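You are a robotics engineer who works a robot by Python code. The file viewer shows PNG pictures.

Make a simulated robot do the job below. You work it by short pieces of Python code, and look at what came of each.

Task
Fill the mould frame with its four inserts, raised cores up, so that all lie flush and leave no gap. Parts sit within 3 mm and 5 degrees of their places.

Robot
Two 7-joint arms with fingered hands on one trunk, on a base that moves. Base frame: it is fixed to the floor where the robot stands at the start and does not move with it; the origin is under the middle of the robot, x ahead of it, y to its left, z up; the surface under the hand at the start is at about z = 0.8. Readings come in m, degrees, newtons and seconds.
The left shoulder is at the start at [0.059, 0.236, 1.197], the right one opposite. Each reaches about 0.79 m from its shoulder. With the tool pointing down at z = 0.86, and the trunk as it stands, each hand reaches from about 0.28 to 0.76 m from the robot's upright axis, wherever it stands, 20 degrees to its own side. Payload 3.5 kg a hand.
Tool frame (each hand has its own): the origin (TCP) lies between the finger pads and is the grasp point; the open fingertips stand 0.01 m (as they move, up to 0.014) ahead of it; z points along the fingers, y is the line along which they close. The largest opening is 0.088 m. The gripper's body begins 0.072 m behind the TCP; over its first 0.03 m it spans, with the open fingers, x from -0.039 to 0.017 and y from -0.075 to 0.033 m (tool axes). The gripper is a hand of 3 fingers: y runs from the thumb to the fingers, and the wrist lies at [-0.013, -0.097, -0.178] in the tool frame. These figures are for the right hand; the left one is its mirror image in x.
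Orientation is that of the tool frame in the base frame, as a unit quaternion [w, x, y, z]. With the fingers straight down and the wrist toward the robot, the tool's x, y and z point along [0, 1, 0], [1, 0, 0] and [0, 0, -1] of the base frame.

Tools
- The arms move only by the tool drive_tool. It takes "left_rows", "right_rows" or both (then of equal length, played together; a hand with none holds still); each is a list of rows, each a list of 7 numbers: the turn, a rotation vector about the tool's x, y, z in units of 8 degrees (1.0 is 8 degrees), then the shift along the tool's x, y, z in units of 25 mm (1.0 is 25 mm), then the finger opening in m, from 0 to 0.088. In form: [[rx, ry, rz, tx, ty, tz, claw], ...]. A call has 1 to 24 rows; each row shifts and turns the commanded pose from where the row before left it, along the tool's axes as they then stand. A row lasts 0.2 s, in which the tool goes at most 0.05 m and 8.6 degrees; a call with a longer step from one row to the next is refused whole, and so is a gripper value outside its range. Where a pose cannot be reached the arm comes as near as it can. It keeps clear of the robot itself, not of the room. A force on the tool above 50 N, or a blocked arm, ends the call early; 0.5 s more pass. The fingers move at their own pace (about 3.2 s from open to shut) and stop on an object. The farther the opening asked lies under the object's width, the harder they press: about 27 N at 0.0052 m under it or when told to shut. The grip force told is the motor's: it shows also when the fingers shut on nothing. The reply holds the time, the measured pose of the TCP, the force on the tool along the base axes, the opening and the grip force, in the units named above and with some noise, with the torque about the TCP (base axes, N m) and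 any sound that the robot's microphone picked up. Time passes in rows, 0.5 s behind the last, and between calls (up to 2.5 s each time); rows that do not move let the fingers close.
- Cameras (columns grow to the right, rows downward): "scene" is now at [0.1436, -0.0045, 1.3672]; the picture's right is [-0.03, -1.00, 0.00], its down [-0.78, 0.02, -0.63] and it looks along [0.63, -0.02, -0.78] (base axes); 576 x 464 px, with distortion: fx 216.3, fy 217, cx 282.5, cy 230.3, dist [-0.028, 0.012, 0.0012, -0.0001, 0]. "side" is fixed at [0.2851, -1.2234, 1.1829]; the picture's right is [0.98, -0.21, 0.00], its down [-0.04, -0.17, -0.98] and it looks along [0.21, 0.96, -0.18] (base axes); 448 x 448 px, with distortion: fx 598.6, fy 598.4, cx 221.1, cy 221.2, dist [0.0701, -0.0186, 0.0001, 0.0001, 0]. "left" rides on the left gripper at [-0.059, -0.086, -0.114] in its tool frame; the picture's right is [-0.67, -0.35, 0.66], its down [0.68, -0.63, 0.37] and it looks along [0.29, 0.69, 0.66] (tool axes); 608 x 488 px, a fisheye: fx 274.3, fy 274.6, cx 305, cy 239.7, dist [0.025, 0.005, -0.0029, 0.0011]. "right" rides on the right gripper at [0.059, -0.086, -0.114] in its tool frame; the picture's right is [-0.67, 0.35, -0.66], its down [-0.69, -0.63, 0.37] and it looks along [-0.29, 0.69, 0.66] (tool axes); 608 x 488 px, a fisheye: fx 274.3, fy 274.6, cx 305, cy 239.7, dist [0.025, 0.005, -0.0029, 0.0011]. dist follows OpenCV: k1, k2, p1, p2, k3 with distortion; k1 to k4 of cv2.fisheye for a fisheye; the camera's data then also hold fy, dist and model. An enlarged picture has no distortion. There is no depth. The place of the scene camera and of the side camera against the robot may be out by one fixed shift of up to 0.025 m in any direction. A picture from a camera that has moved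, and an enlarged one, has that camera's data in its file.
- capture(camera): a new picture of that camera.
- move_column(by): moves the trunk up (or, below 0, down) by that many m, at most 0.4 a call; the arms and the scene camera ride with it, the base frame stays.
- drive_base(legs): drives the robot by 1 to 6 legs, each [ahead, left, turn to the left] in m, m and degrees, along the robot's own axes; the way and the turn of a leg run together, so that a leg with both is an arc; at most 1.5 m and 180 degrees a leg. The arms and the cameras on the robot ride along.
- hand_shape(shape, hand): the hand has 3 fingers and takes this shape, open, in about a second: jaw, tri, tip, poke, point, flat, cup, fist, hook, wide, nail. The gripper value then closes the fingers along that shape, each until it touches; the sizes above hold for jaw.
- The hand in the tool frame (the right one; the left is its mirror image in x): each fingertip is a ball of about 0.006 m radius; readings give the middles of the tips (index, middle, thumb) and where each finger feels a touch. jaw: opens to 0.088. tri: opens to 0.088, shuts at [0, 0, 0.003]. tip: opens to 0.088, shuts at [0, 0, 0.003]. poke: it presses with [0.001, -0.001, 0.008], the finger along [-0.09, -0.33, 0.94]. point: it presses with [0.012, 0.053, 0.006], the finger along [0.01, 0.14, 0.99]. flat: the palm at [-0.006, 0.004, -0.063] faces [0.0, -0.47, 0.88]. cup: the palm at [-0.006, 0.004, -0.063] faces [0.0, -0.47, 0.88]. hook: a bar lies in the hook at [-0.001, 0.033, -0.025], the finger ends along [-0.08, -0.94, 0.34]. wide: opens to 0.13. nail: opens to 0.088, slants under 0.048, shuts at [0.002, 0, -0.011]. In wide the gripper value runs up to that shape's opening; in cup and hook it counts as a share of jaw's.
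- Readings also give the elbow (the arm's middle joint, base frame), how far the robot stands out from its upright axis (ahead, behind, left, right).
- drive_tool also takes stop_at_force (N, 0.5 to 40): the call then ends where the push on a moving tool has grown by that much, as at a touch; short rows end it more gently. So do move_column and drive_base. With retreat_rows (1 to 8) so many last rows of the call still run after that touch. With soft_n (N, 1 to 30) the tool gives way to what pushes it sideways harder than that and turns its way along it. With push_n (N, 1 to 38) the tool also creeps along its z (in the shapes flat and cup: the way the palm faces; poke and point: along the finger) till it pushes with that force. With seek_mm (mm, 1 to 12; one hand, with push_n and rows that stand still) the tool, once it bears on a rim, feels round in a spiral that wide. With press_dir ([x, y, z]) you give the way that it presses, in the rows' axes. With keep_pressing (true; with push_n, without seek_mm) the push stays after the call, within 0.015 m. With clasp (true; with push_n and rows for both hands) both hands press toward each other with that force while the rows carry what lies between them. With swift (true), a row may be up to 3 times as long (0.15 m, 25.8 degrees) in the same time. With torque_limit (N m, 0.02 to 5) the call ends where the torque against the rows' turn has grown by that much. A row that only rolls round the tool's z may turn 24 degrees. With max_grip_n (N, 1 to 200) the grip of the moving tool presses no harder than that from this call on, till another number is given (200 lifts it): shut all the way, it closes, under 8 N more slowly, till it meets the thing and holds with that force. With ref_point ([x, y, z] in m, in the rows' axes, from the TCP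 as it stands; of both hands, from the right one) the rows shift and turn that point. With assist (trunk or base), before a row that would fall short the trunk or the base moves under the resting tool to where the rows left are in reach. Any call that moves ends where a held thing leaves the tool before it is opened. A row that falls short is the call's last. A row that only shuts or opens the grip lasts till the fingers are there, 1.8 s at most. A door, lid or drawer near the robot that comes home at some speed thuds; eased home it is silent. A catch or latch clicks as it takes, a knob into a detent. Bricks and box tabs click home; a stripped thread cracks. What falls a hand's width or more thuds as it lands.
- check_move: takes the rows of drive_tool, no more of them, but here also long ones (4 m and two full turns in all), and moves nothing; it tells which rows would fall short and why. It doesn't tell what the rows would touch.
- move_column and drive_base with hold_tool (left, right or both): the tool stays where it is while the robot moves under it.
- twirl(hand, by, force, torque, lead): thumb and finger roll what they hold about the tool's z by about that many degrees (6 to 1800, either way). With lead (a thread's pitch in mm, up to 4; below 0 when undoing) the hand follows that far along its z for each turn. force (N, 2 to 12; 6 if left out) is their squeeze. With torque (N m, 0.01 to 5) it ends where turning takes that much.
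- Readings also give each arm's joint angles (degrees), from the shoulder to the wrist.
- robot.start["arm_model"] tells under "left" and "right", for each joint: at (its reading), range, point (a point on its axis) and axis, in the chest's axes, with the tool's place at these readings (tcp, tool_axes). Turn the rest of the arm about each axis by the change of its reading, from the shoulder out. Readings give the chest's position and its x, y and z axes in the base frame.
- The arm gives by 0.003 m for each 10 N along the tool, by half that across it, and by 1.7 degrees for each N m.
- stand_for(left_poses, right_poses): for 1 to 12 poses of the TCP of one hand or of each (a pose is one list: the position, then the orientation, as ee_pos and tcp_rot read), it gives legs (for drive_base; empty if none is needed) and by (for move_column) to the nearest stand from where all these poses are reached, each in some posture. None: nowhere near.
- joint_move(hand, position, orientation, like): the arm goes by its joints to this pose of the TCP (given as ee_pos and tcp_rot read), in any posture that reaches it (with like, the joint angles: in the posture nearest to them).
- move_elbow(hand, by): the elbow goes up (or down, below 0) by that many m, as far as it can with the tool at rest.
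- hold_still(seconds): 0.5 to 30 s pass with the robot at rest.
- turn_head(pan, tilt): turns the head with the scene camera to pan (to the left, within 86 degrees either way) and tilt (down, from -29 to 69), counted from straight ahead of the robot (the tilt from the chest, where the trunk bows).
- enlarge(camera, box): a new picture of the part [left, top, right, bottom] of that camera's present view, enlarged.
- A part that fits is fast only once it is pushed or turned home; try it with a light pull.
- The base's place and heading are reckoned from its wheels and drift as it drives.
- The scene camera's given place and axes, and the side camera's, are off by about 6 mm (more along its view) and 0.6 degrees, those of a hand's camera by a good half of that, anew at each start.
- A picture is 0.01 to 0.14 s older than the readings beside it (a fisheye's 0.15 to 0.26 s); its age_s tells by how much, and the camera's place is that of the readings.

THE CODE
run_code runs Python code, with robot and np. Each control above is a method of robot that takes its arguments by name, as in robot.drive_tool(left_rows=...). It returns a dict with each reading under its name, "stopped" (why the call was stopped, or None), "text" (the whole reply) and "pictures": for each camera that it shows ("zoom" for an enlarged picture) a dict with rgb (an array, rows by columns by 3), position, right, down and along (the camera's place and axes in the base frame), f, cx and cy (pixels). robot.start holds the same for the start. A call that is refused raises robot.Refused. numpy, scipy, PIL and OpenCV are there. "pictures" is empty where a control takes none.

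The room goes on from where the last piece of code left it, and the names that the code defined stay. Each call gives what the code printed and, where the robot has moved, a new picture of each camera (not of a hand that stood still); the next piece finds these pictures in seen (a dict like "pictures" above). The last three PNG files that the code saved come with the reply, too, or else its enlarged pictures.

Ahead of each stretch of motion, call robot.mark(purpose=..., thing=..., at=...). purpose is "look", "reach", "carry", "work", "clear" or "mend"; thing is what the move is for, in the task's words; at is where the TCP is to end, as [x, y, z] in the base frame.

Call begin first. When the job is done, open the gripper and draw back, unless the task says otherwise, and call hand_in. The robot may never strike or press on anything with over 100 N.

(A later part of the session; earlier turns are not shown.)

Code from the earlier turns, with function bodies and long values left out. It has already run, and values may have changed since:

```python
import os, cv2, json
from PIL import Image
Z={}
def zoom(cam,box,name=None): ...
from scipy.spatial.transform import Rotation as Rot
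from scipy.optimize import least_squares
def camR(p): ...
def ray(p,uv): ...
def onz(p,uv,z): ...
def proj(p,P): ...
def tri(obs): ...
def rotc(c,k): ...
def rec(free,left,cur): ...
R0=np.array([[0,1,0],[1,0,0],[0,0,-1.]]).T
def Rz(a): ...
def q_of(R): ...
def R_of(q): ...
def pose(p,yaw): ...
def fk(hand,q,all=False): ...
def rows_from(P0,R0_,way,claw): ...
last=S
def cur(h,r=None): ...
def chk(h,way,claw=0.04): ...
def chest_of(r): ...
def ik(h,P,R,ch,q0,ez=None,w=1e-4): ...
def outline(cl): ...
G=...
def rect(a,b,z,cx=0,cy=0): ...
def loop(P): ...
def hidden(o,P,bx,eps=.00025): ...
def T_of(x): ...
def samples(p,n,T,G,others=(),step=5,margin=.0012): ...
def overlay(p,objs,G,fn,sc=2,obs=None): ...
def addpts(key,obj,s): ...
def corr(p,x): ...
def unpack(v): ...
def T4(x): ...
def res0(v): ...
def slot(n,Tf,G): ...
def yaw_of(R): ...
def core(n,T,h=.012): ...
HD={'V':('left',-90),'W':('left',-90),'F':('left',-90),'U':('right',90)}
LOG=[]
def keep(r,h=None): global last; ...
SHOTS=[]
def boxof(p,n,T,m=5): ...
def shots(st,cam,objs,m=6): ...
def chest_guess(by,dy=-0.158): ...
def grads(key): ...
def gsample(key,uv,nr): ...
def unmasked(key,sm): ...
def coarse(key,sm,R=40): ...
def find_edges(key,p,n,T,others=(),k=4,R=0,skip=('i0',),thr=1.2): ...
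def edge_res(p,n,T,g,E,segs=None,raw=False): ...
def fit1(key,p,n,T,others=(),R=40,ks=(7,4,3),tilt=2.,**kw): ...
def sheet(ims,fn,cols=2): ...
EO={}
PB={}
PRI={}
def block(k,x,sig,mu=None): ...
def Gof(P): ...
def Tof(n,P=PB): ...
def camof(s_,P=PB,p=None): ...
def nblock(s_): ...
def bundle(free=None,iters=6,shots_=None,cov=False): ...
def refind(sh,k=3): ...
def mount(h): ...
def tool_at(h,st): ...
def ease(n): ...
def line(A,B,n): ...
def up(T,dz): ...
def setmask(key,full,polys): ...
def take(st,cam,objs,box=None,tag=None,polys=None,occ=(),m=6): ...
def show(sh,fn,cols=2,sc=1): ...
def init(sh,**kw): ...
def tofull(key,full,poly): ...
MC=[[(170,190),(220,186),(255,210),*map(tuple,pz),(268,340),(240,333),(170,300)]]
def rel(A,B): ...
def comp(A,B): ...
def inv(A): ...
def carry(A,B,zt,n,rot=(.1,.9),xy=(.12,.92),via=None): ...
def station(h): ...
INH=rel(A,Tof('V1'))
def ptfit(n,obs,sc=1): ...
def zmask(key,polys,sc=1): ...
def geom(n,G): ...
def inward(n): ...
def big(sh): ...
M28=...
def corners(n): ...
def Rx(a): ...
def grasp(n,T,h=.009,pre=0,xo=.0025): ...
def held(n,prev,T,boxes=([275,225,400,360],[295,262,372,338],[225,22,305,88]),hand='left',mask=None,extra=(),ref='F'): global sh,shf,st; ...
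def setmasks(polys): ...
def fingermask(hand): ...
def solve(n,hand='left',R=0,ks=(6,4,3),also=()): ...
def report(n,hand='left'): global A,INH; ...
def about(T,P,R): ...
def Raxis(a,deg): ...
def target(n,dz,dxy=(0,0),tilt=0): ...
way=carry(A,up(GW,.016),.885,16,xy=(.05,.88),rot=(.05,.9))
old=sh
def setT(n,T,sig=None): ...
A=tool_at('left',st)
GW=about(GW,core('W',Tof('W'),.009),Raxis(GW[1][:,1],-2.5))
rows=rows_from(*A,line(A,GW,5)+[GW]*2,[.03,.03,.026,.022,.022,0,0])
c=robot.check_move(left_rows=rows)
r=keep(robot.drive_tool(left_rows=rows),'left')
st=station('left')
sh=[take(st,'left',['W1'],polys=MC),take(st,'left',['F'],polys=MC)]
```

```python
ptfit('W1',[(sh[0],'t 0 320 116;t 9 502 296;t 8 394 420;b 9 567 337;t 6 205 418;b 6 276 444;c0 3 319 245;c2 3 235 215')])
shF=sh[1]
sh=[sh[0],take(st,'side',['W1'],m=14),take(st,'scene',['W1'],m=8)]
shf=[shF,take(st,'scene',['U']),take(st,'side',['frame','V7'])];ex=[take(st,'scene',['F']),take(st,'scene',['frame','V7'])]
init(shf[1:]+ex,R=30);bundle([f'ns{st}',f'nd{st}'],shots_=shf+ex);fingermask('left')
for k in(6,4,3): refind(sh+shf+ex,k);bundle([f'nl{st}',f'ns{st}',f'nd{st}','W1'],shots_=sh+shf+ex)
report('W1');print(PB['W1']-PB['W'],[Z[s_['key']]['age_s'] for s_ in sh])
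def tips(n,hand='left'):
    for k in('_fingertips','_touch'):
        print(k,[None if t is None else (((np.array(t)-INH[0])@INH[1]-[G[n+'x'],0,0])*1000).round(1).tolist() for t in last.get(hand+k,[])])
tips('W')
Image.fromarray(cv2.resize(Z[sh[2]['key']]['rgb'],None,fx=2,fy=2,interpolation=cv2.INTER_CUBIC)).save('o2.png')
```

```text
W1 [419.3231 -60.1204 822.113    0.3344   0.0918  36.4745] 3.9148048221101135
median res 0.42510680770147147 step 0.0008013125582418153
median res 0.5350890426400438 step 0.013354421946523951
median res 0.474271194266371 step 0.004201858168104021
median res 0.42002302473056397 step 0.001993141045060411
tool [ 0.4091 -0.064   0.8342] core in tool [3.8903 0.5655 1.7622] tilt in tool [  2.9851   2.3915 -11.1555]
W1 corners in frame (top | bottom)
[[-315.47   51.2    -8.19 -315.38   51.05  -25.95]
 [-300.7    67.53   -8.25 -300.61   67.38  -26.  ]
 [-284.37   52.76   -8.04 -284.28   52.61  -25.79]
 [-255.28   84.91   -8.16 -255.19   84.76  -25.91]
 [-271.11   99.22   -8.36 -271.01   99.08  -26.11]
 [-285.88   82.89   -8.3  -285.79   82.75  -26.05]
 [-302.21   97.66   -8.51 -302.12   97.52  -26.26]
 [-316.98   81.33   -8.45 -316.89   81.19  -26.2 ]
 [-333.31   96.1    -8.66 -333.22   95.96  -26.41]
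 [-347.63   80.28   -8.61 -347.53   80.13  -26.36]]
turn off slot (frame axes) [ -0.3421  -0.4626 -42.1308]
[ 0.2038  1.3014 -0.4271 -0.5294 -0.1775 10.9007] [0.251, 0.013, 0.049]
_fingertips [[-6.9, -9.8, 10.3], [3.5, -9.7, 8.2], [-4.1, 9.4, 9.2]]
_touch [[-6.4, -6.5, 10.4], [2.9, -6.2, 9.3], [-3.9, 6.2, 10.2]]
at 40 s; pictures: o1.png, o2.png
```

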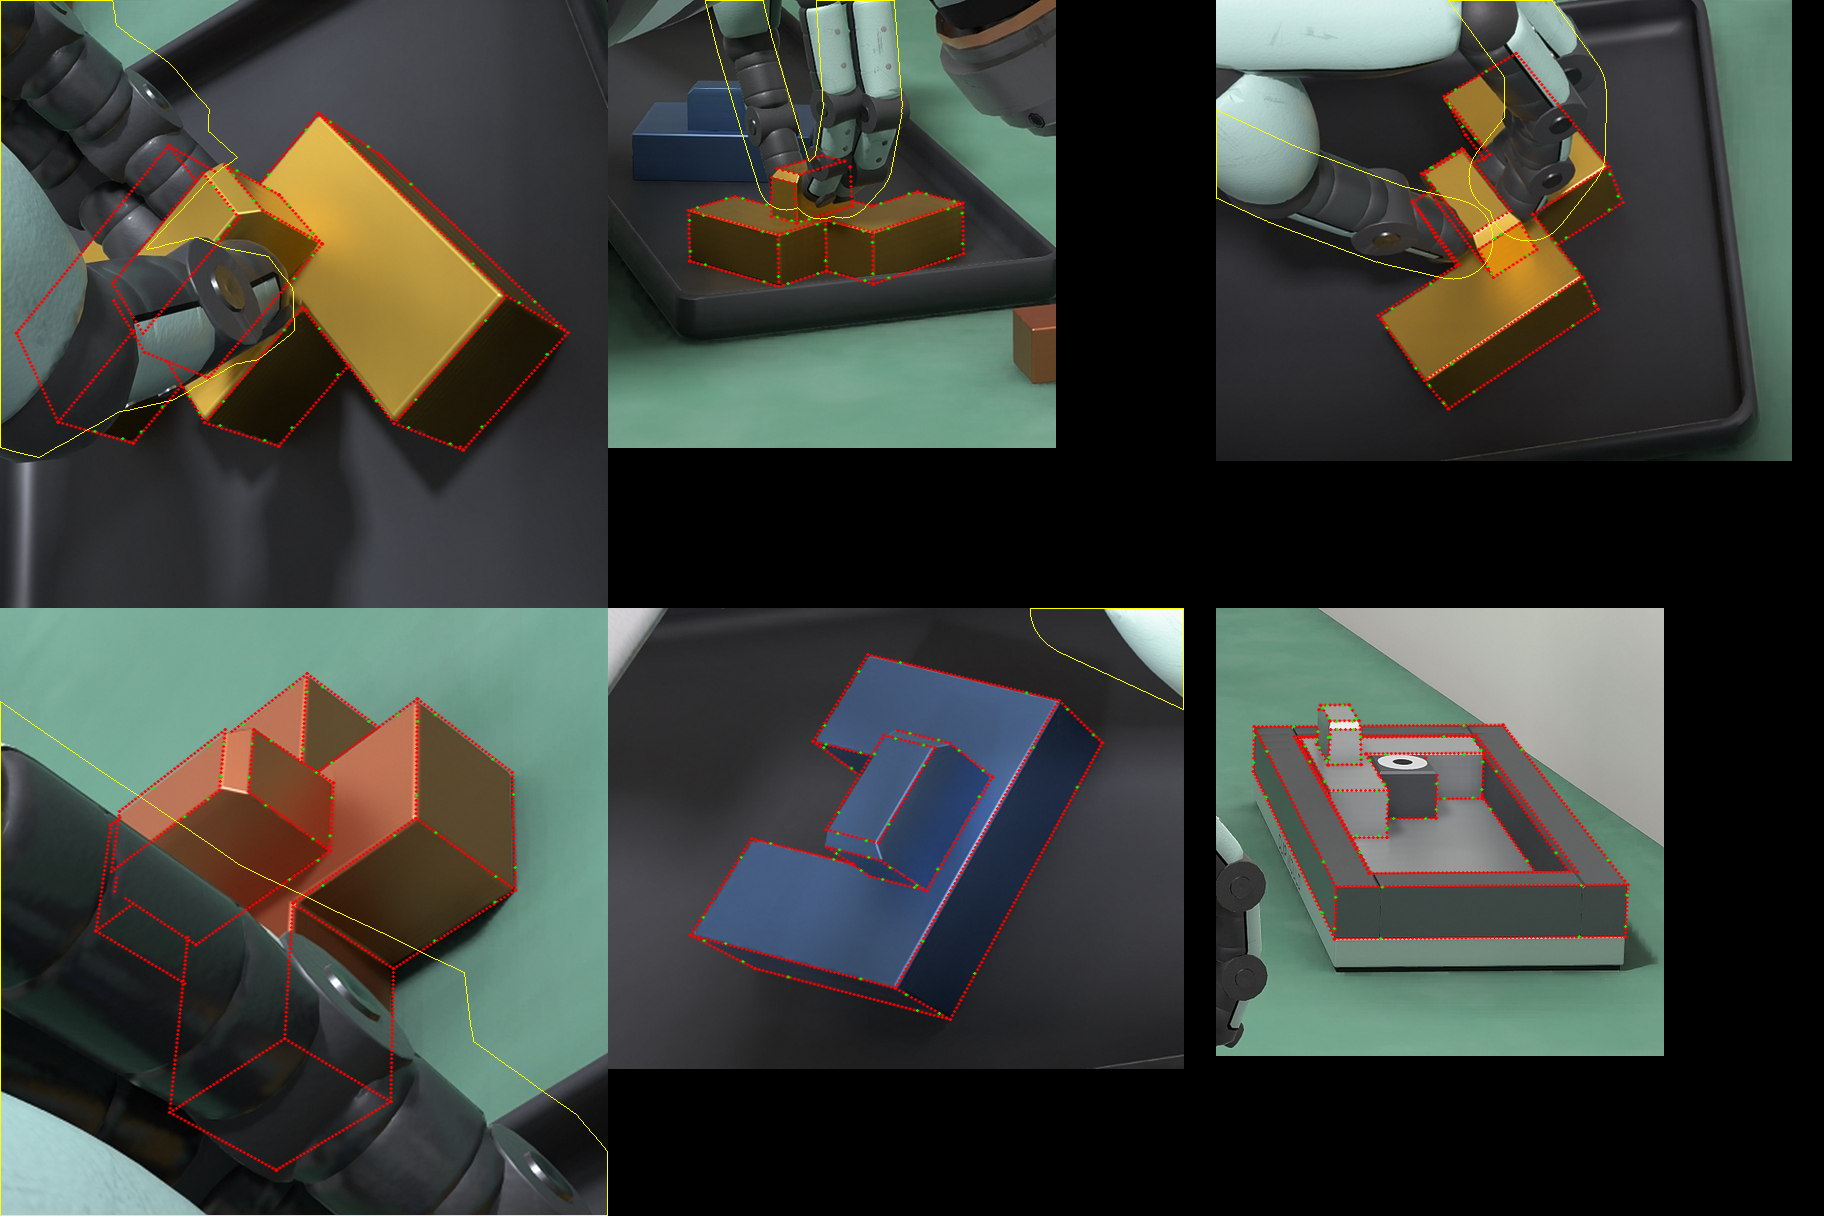

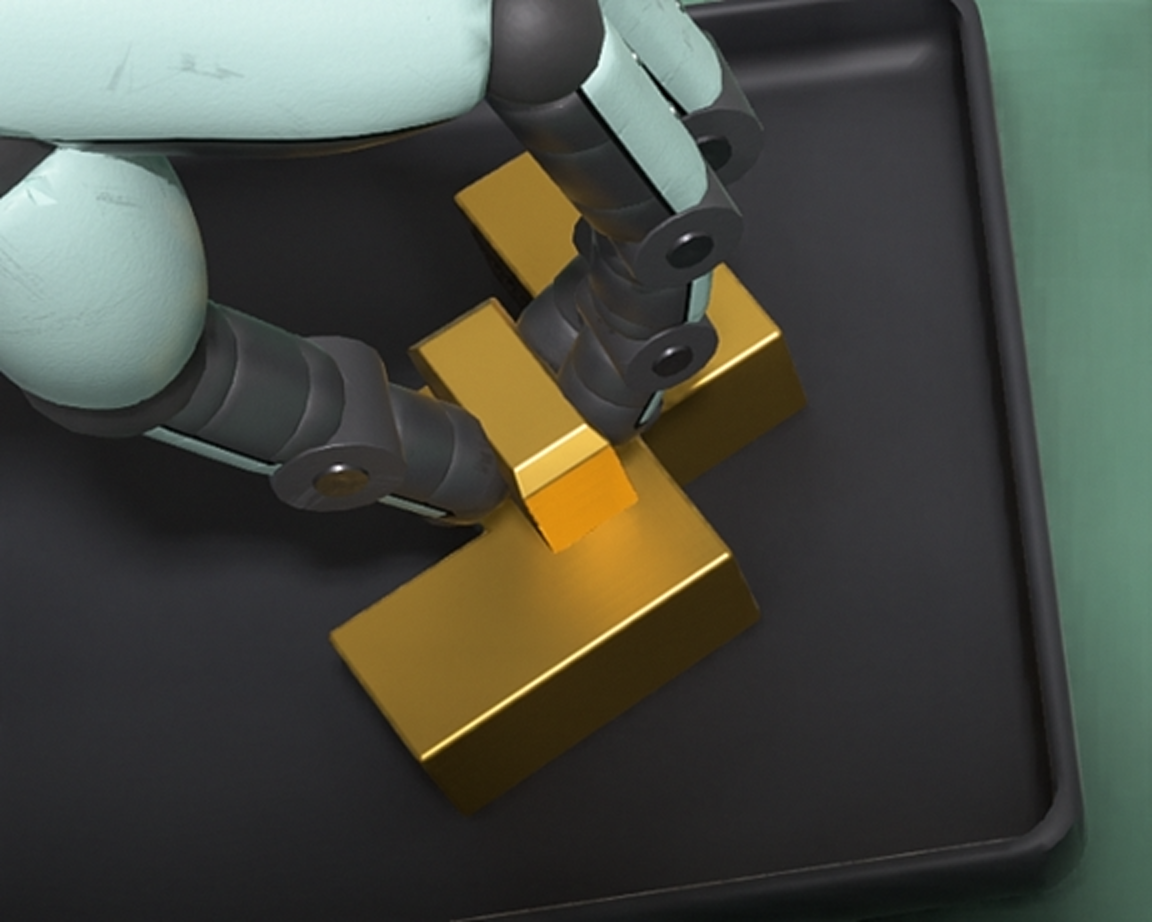

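```python
INH0=INH
B=up(A,.02)
robot.mark(purpose='carry',thing='yellow insert',at=target('W',0)[0].tolist())
r=keep(robot.drive_tool(left_rows=rows_from(*A,line(A,B,4),0)),'left');print(r['left_fingertips'])
def aloft(n,T,hand,refs,mask):
    global st,sh,shf
    st=station(hand);setT(n,T,[10,10,10,10,10,10])
    sh=[take(st,hand,[n],polys=mask,m=12),take(st,'side',[n],m=14),take(st,'scene',[n],m=8)]
    shf=[take(st,c,[o],polys=mask if c==hand else None) for c,o in refs];fr=[f'n{hand[0]}{st}',f'ns{st}',f'nd{st}']
    init(shf,R=30);bundle(fr,shots_=shf);fingermask(hand)
    init(sh,R=30,tilt=6,ks=(9,6,4,3));bundle(fr+[n],shots_=sh+shf)
    for k in(6,4,3): refind(sh+shf,k);bundle(fr+[n],shots_=sh+shf)
    report(n,hand);tips(n[0],hand)
aloft('W2',up(Tof('W1'),.02),'left',[('left','F'),('scene','frame'),('scene','F'),('side','frame')],MC)
```

```text
stopped: None clock 41.5
left [ 0.4113 -0.0633  0.8551] yaw -64.14 z [-0.0058 -0.0731 -0.9973] F [0.0, -0.5, -3.5] M [0.04, -0.04, 0.02] open 0.0096 26.9 q [65.6, 63.8, -25.0, 141.2, 108.6, -89.7, 47.3] elbow [0.3262, 0.2995, 0.9081]
{'left_touch': [[-0.0039, 0.0073, 0.0023], [0.0079, 0.0074, 0.0033], [0.0014, -0.0046, 0.0023]], "left joints allow a turn about the tool's z of": [80.0, -10.0]}
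[[-0.0043, 0.01, 0.0016], [0.008, 0.0104, 0.0022], [0.001, -0.0092, 0.0014]]
median res 0.39594259080047634 step 0.01794687145871762
median res 0.6214387482571868 step 0.3768896501494587
median res 0.6448453687780338 step 0.027489587943335028
median res 0.5636971402019711 step 0.022738817430816672
median res 0.4906025522485619 step 0.00575308092226333
tool [ 0.411  -0.0632  0.8552] core in tool [3.4996 0.6392 1.8253] tilt in tool [ 7.1831  0.46   -6.3161]
W2 corners in frame (top | bottom)
[[-316.94   53.2    12.76 -318.13   53.67   -4.94]
 [-300.84   68.21   12.08 -302.02   68.67   -5.62]
 [-285.89   52.1    10.66 -287.07   52.57   -7.05]
 [-254.18   81.64    9.32 -255.37   82.11   -8.39]
 [-268.66   97.24   10.7  -269.85   97.71   -7.  ]
 [-284.77   82.24   11.38 -285.95   82.71   -6.32]
 [-299.71   98.35   12.81 -300.9    98.82   -4.9 ]
 [-315.82   83.35   13.49 -317.     83.82   -4.22]
 [-330.77   99.46   14.91 -331.95   99.92   -2.79]
 [-346.37   84.92   15.57 -347.55   85.39   -2.13]]
turn off slot (frame axes) [ -0.1431   4.229  -47.0649]
_fingertips [[-8.8, -8.4, 10.4], [3.4, -10.2, 9.8], [-1.4, 10.0, 8.2]]
_touch [[-8.1, -5.8, 9.4], [3.6, -7.4, 8.4], [-1.5, 5.3, 7.9]]
at 41 s; pictures: scene, left, side, o1.png
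```

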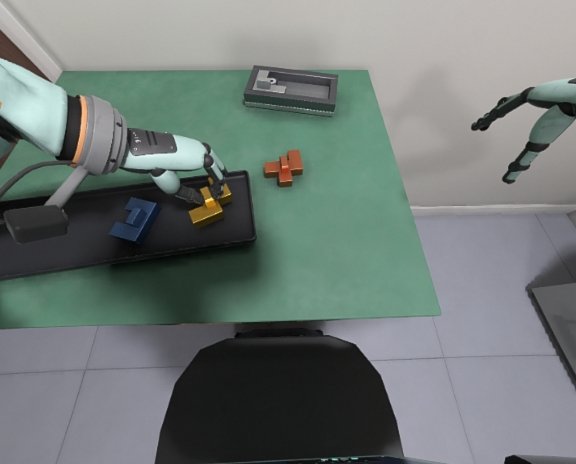

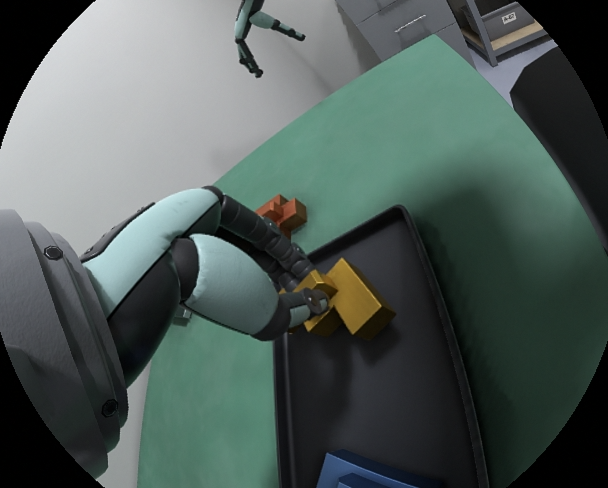

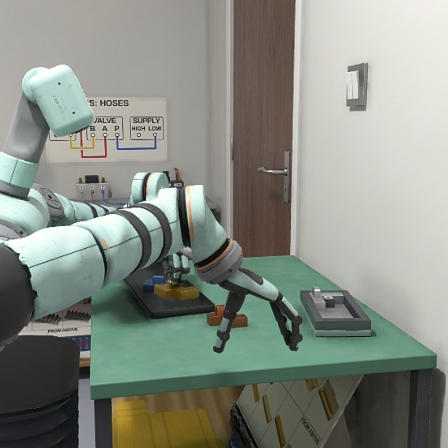

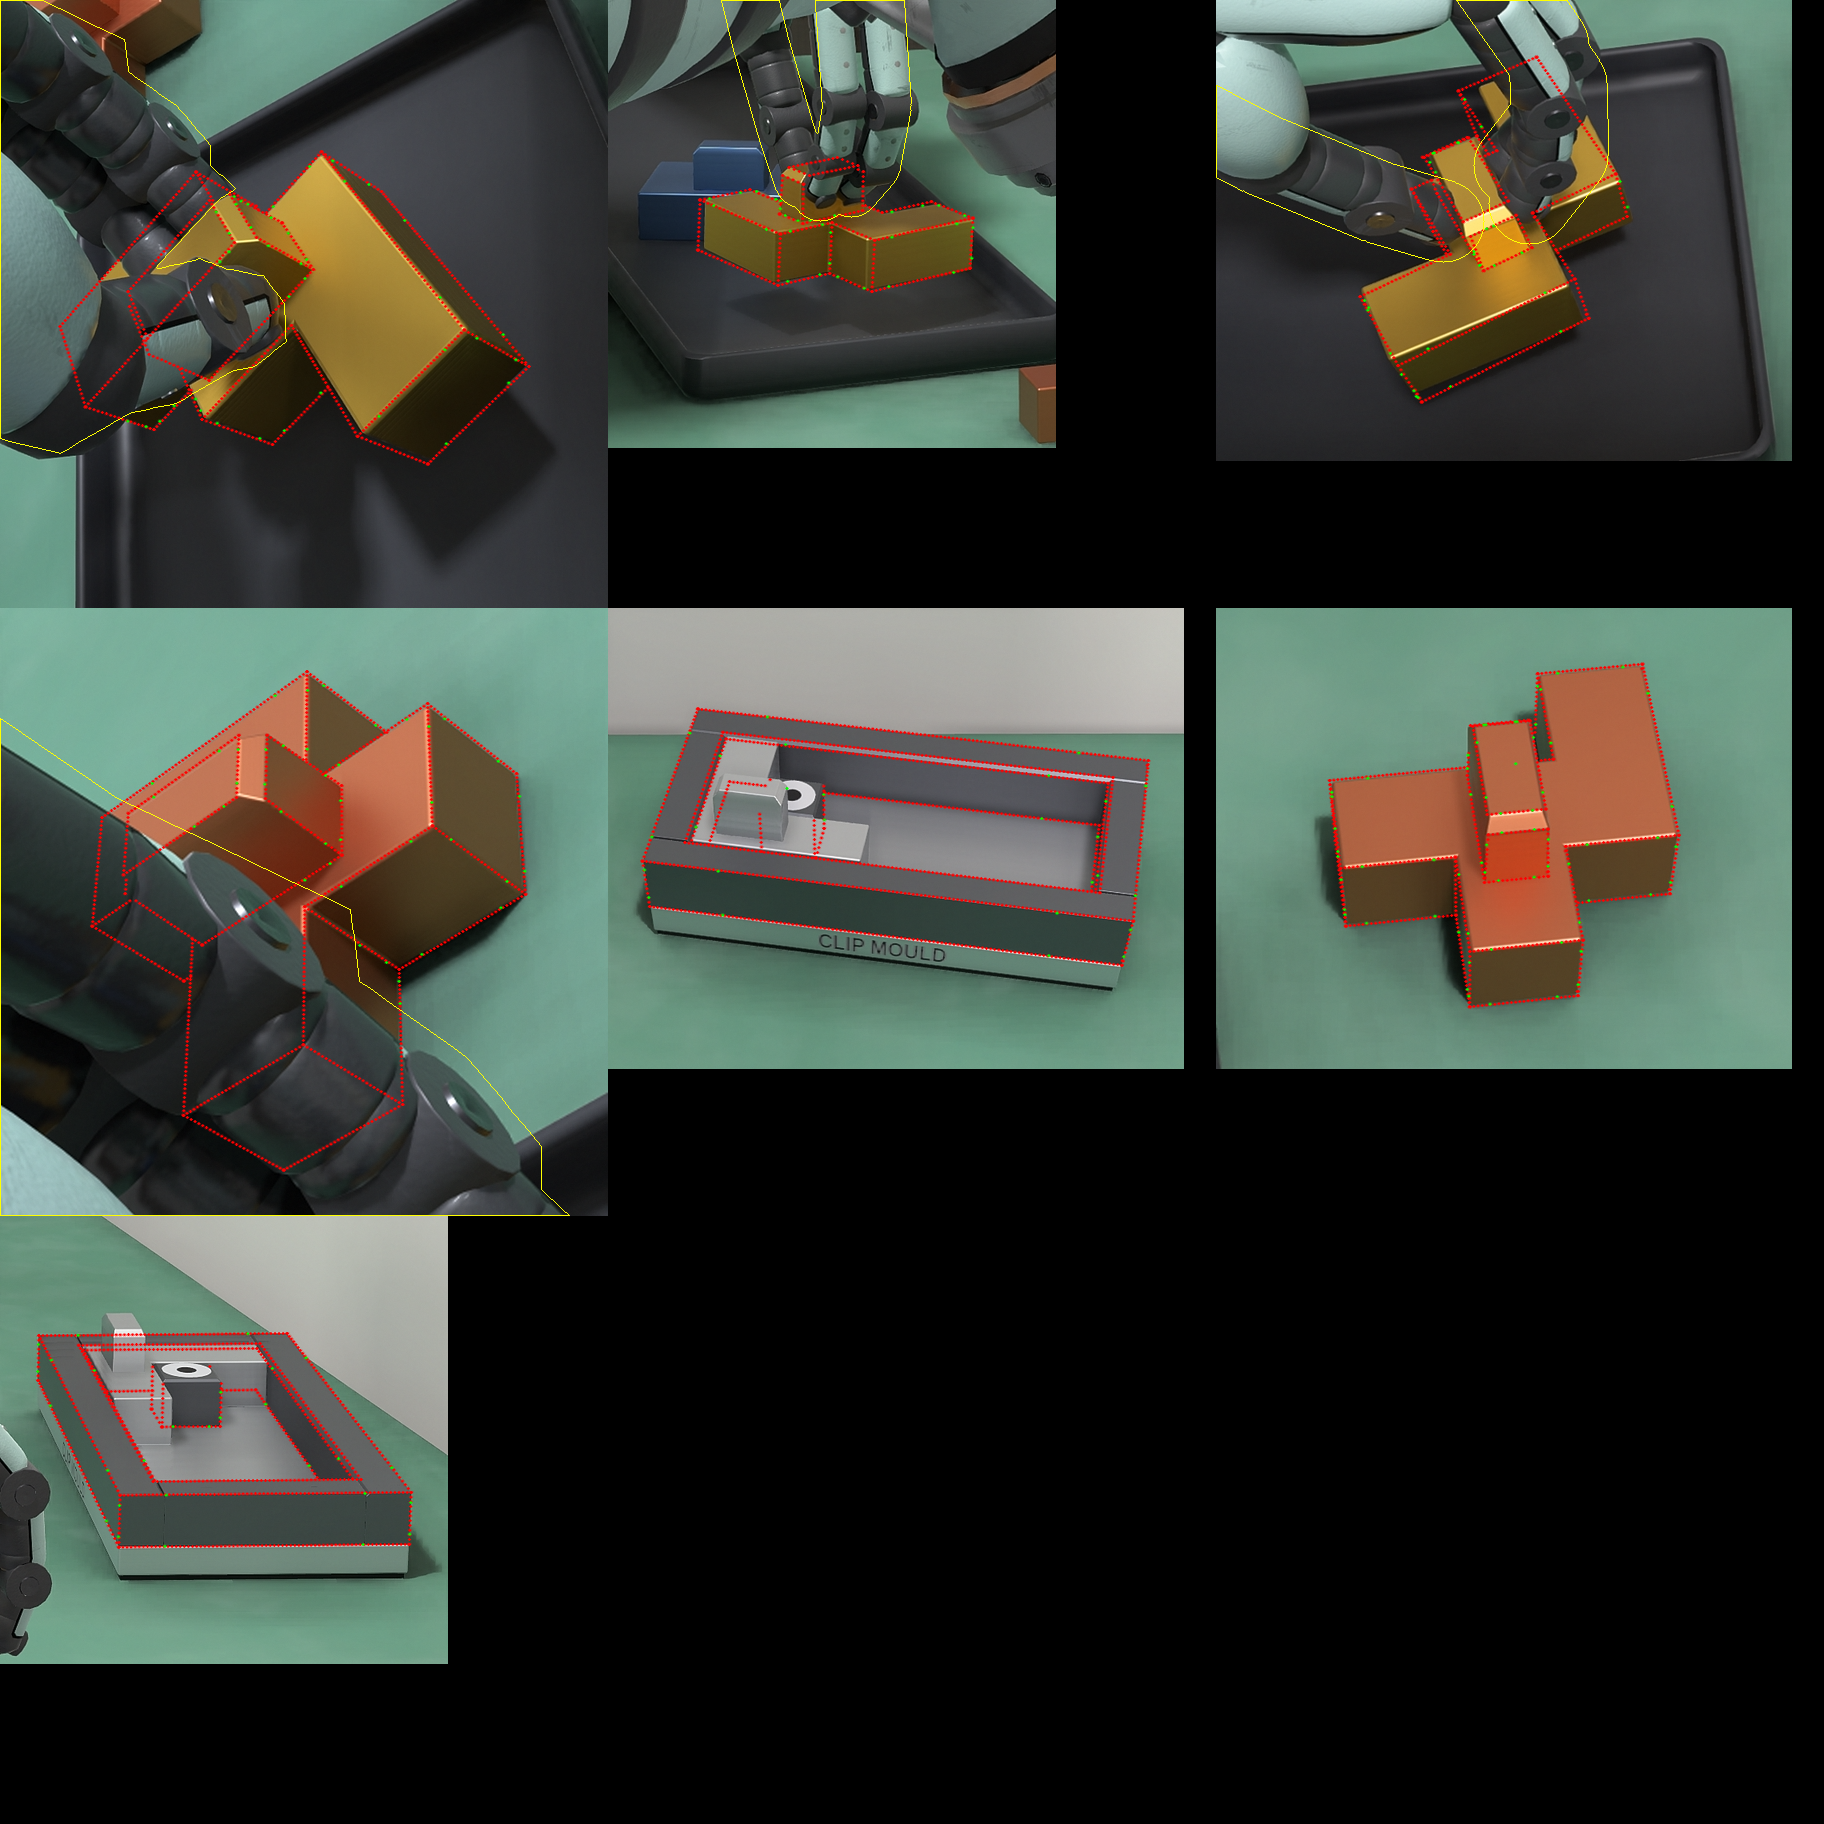

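```python
def percam(n):
    for s_ in sh:
        T,E=fit1(s_['key'],camof(s_),n,Tof(n),[(m,Tof(m)) for m in s_['objs'][1:]],R=0,tilt=6,ks=(12,9,6,4,3));I=rel(A,T)
        print(s_['cam'],Z[s_['key']]['age_s'],len(E),Rot.from_matrix(I[1]@Rz(HD[n[0]][1])@R0).as_rotvec(degrees=True),np.median(np.abs(edge_res(camof(s_),n,T,G,E))))
percam('W2')
SHOTS[:]=[s_ for s_ in SHOTS if s_['st']!=st]
r=keep(robot.hold_still(seconds=1.0),'left');print(r['left_fingertips'])
aloft('W3',about(Tof('W2'),core('W',Tof('W2')),Rz(-4)),'left',[('left','F'),('scene','F'),('side','frame')],MC);percam('W3')
```

```text
left 0.23 46 [ 5.714   0.7787 -6.975 ] 0.3260052271595382
side 0.026 38 [ 6.5595  1.0698 -0.8514] 0.3677106111463403
scene 0.028 44 [ 5.7591  0.5227 -0.6758] 0.4471263878554636
stopped: None clock 42.5
left [ 0.4111 -0.0622  0.8554] yaw -64.14 z [-0.0058 -0.0731 -0.9973] F [0.8, -0.6, -4.2] M [0.0, 0.03, -0.01] open 0.0103 26.9 q [65.6, 64.0, -24.8, 141.3, 108.7, -89.6, 47.3] elbow [0.3278, 0.3001, 0.9095]
{'left_mean force': [0.13, -0.01, -3.75], 'left_touch': [[-0.0062, 0.0045, 0.001], [0.005, 0.0085, 0.0029], [0.0042, -0.0039, 0.0004]], 'right_mean force': [0.18, 0.05, -0.16]}
[[-0.0069, 0.0067, 0.0014], [0.0033, 0.012, 0.0028], [0.0059, -0.0064, 0.0005]]
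median res 0.4155953628358162 step 0.01925421202047138
median res 0.6757305614977305 step 0.43406073761388164
median res 0.7606061419383843 step 0.12019848945398601
median res 0.6002485102010997 step 0.11225644089379319
median res 0.5224042017487587 step 0.012367471763668366
tool [ 0.4102 -0.0628  0.8553] core in tool [ -0.157    0.5272 -11.0126] tilt in tool [11.9252  1.2679 -2.3503]
W3 corners in frame (top | bottom)
[[-322.96   53.98   24.62 -324.77   55.81    7.06]
 [-305.84   67.82   24.31 -307.64   69.65    6.74]
 [-292.18   50.84   21.13 -293.98   52.67    3.57]
 [-258.46   78.09   20.51 -260.26   79.92    2.95]
 [-271.69   94.54   23.58 -273.5    96.37    6.02]
 [-288.82   80.7    23.9  -290.62   82.53    6.34]
 [-302.48   97.68   27.07 -304.28   99.51    9.51]
 [-319.61   83.84   27.39 -321.41   85.67    9.82]
 [-333.27  100.82   30.56 -335.07  102.65   13.  ]
 [-349.86   87.41   30.87 -351.66   89.24   13.3 ]]
turn off slot (frame axes) [  2.9246   8.0933 -51.0276]
_fingertips [[-7.3, -8.3, -1.7], [2.7, -14.2, -2.2], [6.0, 4.1, -3.8]]
_touch [[-6.5, -6.1, -1.8], [4.5, -10.9, -3.0], [4.2, 1.8, -3.2]]
left 0.228 10 [ 9.1352  3.7204 -1.7484] 0.1826609711045955
side 0.023 22 [12.7843  2.2717 -3.2921] 0.40878976134208256
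scene 0.026 18 [14.1771 -1.5609 -2.0522] 0.5061624370742386
at 42 s; pictures: scene, side, o1.png
```

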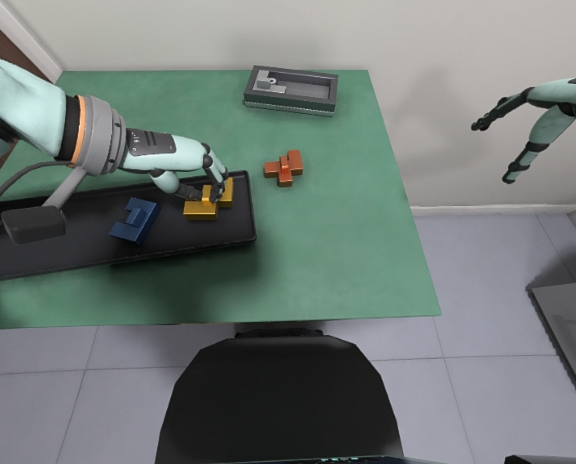

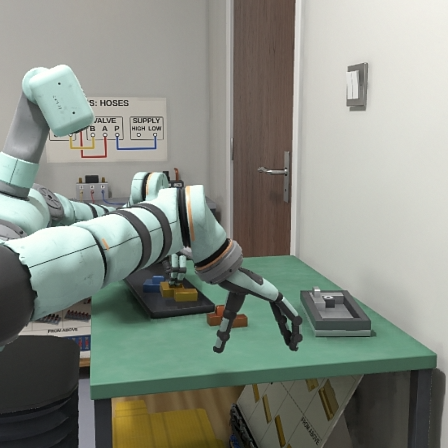

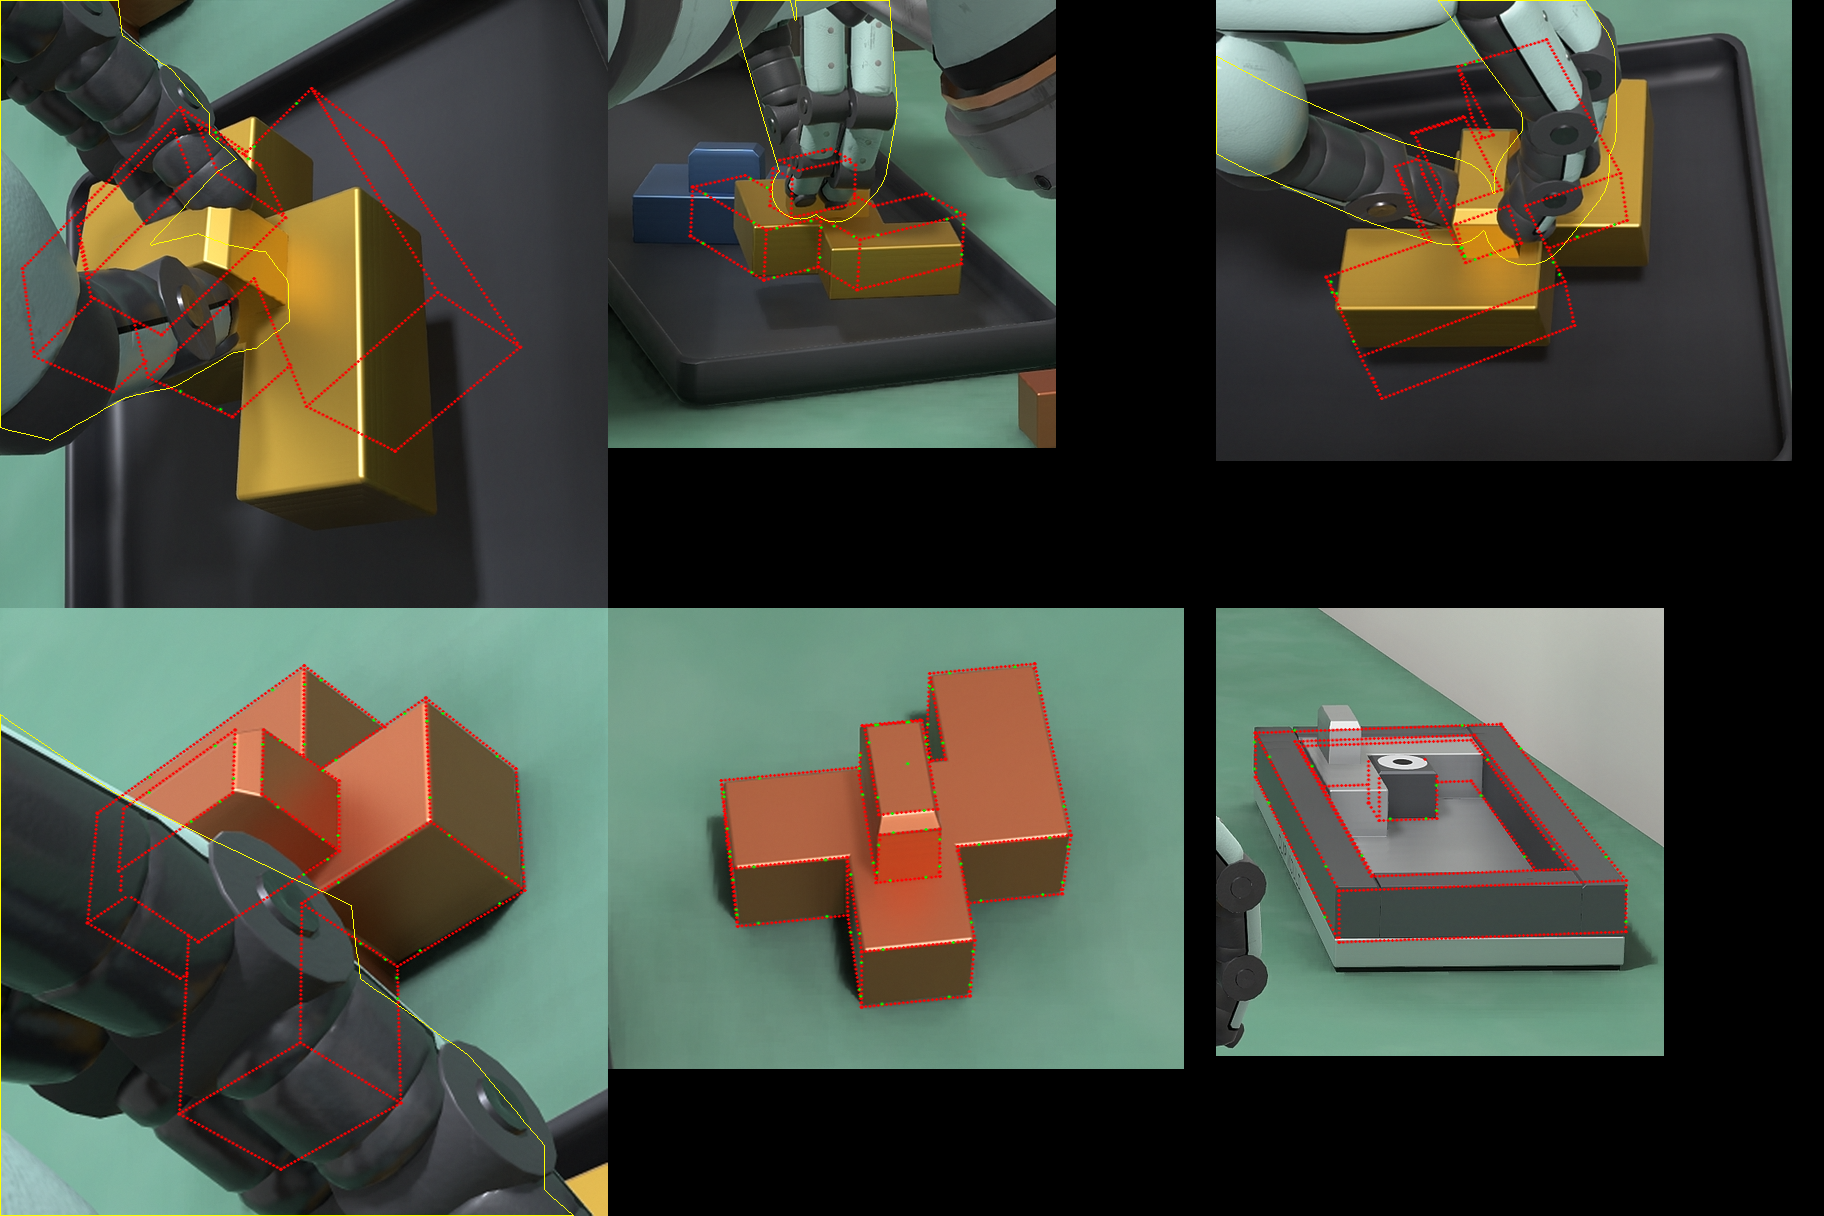

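```python
PB[f'nd{st}']=PB[f'nd{st-2}'].copy();shf[2]['objs']=['frame','V7'];refind(shf[2:]);bundle([f'nd{st}'],shots_=shf[2:])
setT('W3',about(Tof('W2'),core('W',Tof('W2')),Rz(-31)))
ptfit('W3',[(sh[0],'t 0 358 187;t 9 362 479;t 8 236 497;b 9 437 512;b 0 421 232;t 2 254 117;c0 3 285 305;c2 3 203 262'),(sh[2],'t 9 1338 307;t 8 1346 229;t 0 1537 307;b 9 1359 347;t 2 1641 223;t 3 1646 80'.replace('1338','122').replace('1346','130').replace('1537','321').replace('1359','143').replace('1641','425').replace('1646','430'))])
percam('W3')
for k in(6,4,3): refind(sh+shf,k);bundle(['W3'],shots_=sh)
report('W3');tips('W')
for l in LOG[-12:]: print(l['clock'],l['left_opening'],l['left_finger_force'],(np.array(l['left_fingertips'])*1000).round(1).tolist())
```

```text
median res 0.21803104513167357 step 0.0003296718989986598
W3 [425.9227 -61.5057 841.7966   6.1045   2.2908   1.5236] 6.394559840823888
left 0.228 38 [10.5461  0.4542 24.9172] 0.4311246167765593
side 0.023 36 [10.4332  0.9463 23.465 ] 0.2195167797518222
scene 0.026 40 [10.9253  0.2477 22.8078] 0.4410670121198582
median res 1.5953177111754249 step 0.09074967023264906
median res 0.9105355635614635 step 0.029922669749944772
median res 0.5738306462058503 step 0.0033048181052426897
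tool [ 0.4102 -0.0628  0.8553] core in tool [7.7155 2.8598 2.3935] tilt in tool [10.6179  0.744  24.9639]
W3 corners in frame (top | bottom)
[[-324.47   64.71   11.98 -325.45   66.46   -5.66]
 [-302.92   69.17   11.22 -303.9    70.92   -6.42]
 [-298.56   47.72    8.86 -299.54   49.46   -8.78]
 [-256.13   56.5     7.37 -257.11   58.24  -10.27]
 [-260.35   77.29    9.66 -261.33   79.03   -7.98]
 [-281.9    72.83   10.42 -282.88   74.57   -7.22]
 [-286.26   94.28   12.78 -287.24   96.03   -4.86]
 [-307.81   89.82   13.54 -308.79   91.57   -4.1 ]
 [-312.17  111.28   15.9  -313.15  113.02   -1.74]
 [-333.05  106.96   16.63 -334.03  108.7    -1.  ]]
turn off slot (frame axes) [  2.5615   6.5205 -78.3264]
_fingertips [[-11.7, -9.4, 11.4], [-0.1, -10.1, 10.4], [-5.6, 7.8, 9.3]]
_touch [[-12.0, -7.1, 11.4], [-0.1, -6.3, 9.6], [-6.1, 4.9, 10.0]]
19.2 0.0043 27.1 [[-4.0, -3.8, -1.7], [13.9, 16.3, 6.3], [4.5, -2.2, -0.4]]
19.7 0.0029 27.1 [[-4.4, -5.0, -1.5], [11.5, 15.8, 5.3], [3.7, -2.5, 0.8]]
22.4 0.0283 0.1 [[-4.4, 21.1, 3.6], [10.0, 21.0, 2.9], [0.0, -20.9, 2.8]]
25.0 0.0109 26.6 [[-6.0, 9.3, 2.8], [10.3, 11.1, 2.5], [-1.3, -8.5, 1.5]]
27.7 0.01 26.3 [[-6.0, 9.3, 2.8], [10.4, 9.8, 2.9], [-0.4, -9.7, 2.0]]
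30.9 0.0103 27.3 [[-3.4, 9.6, 2.5], [9.4, 10.8, 2.9], [-0.9, -8.2, 1.3]]
32.4 0.0316 0.0 [[-5.1, 19.7, 3.6], [10.9, 21.1, 3.1], [-0.4, -21.0, 2.2]]
33.4 0.0318 0.1 [[-5.1, 19.7, 3.6], [10.9, 21.1, 3.1], [-0.2, -21.1, 2.5]]
37.7 0.0319 0.0 [[-5.1, 19.7, 3.6], [10.9, 21.1, 3.1], [-0.2, -21.1, 2.5]]
40.2 0.011 27.3 [[-1.0, 11.5, 1.2], [9.2, 9.3, 2.9], [-2.0, -7.9, 1.3]]
41.5 0.0096 26.9 [[-4.3, 10.0, 1.6], [8.0, 10.4, 2.2], [1.0, -9.2, 1.4]]
42.5 0.0103 26.9 [[-6.9, 6.7, 1.4], [3.3, 12.0, 2.8], [5.9, -6.4, 0.5]]
at 42 s; pictures: o1.png
```

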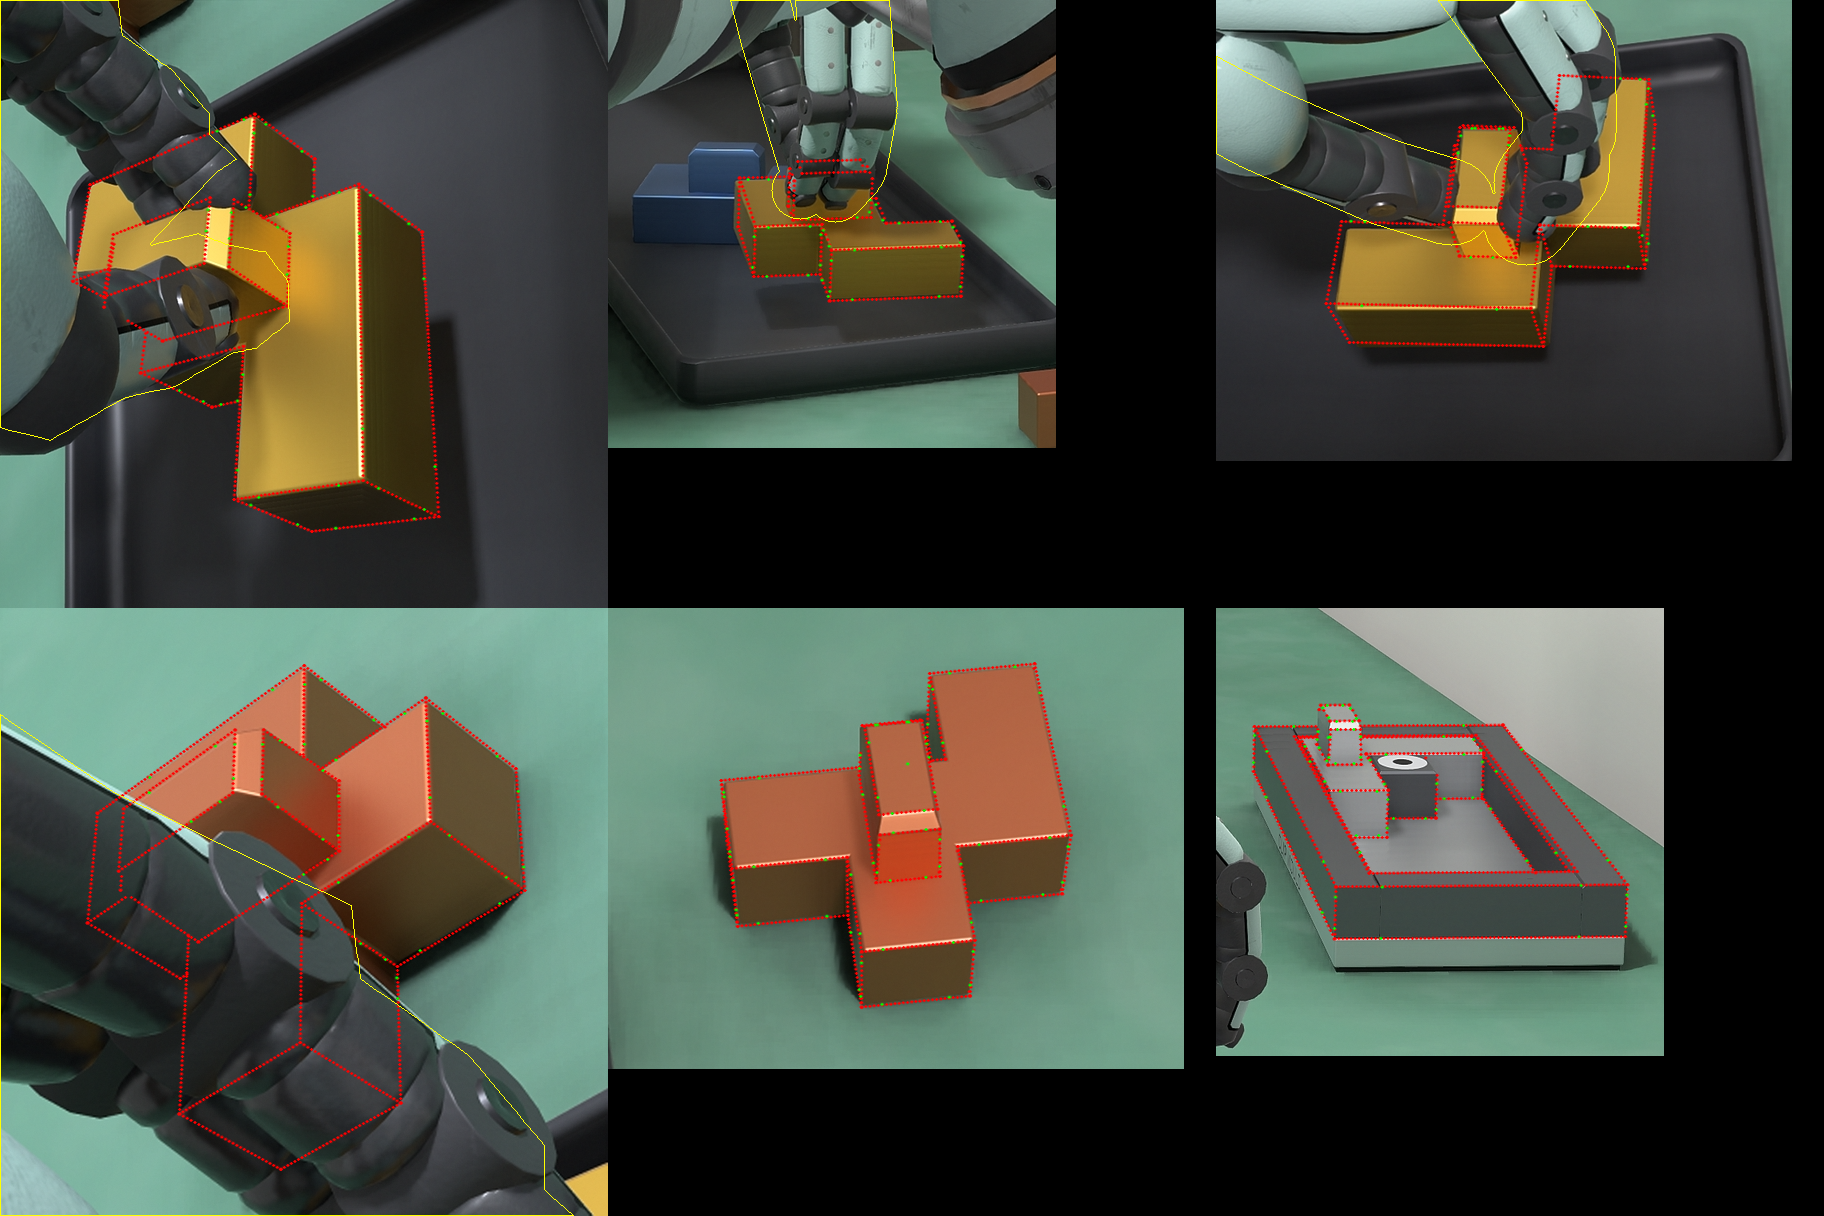

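```python
SHOTS[:]=[s_ for s_ in SHOTS if s_['st']!=st]
B=up(A,-.0195)
robot.mark(purpose='mend',thing='yellow insert',at=B[0].tolist())
r=keep(robot.drive_tool(left_rows=rows_from(*A,line(A,B,4)+[B]*2,[0]*5+[.028]),max_grip_n=13),'left');print(r['left_fingertips'])
st=station('left')
T=Tof('W3');T=(np.array([*T[0][:2],Tof('W')[0][2]]),Rz(yaw_of(T[1])+8));setT('W4',T,[20,20,.3,.1,.1,20])
sh=[take(st,'left',['W4'],polys=M28,m=12),take(st,'side',['W4'],m=14),take(st,'scene',['W4'],m=8)]
sheet([Z[s_['key']]['rgb'] for s_ in sh],'o1.png',3)
```

```text
stopped: stopped in row 5 (left hand): the held thing left the tool; the commanded pose is now the measured one clock 43.9
left [ 0.4108 -0.0649  0.8468] yaw -64.14 z [-0.0054 -0.075  -0.9972] F [-0.5, -0.5, 12.4] M [-0.03, 0.11, 0.03] open 0.0 6.9 q [63.3, 62.2, -24.8, 140.9, 106.7, -90.2, 46.4] elbow [0.3265, 0.2992, 0.8979]
{'left_touch': [None, None, [-0.0072, -0.001, 0.0079]], "left joints allow a turn about the tool's z of": [90.0, -10.0], 'stopped in row 5 (left hand)': 'the held thing left the tool; the commanded pose is now the measured one'}
[[-0.0051, 0.0087, 0.0041], [0.0089, 0.0069, 0.0036], [-0.004, -0.0002, 0.0009]]
at 44 s; pictures: scene, left, side, o1.png
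```

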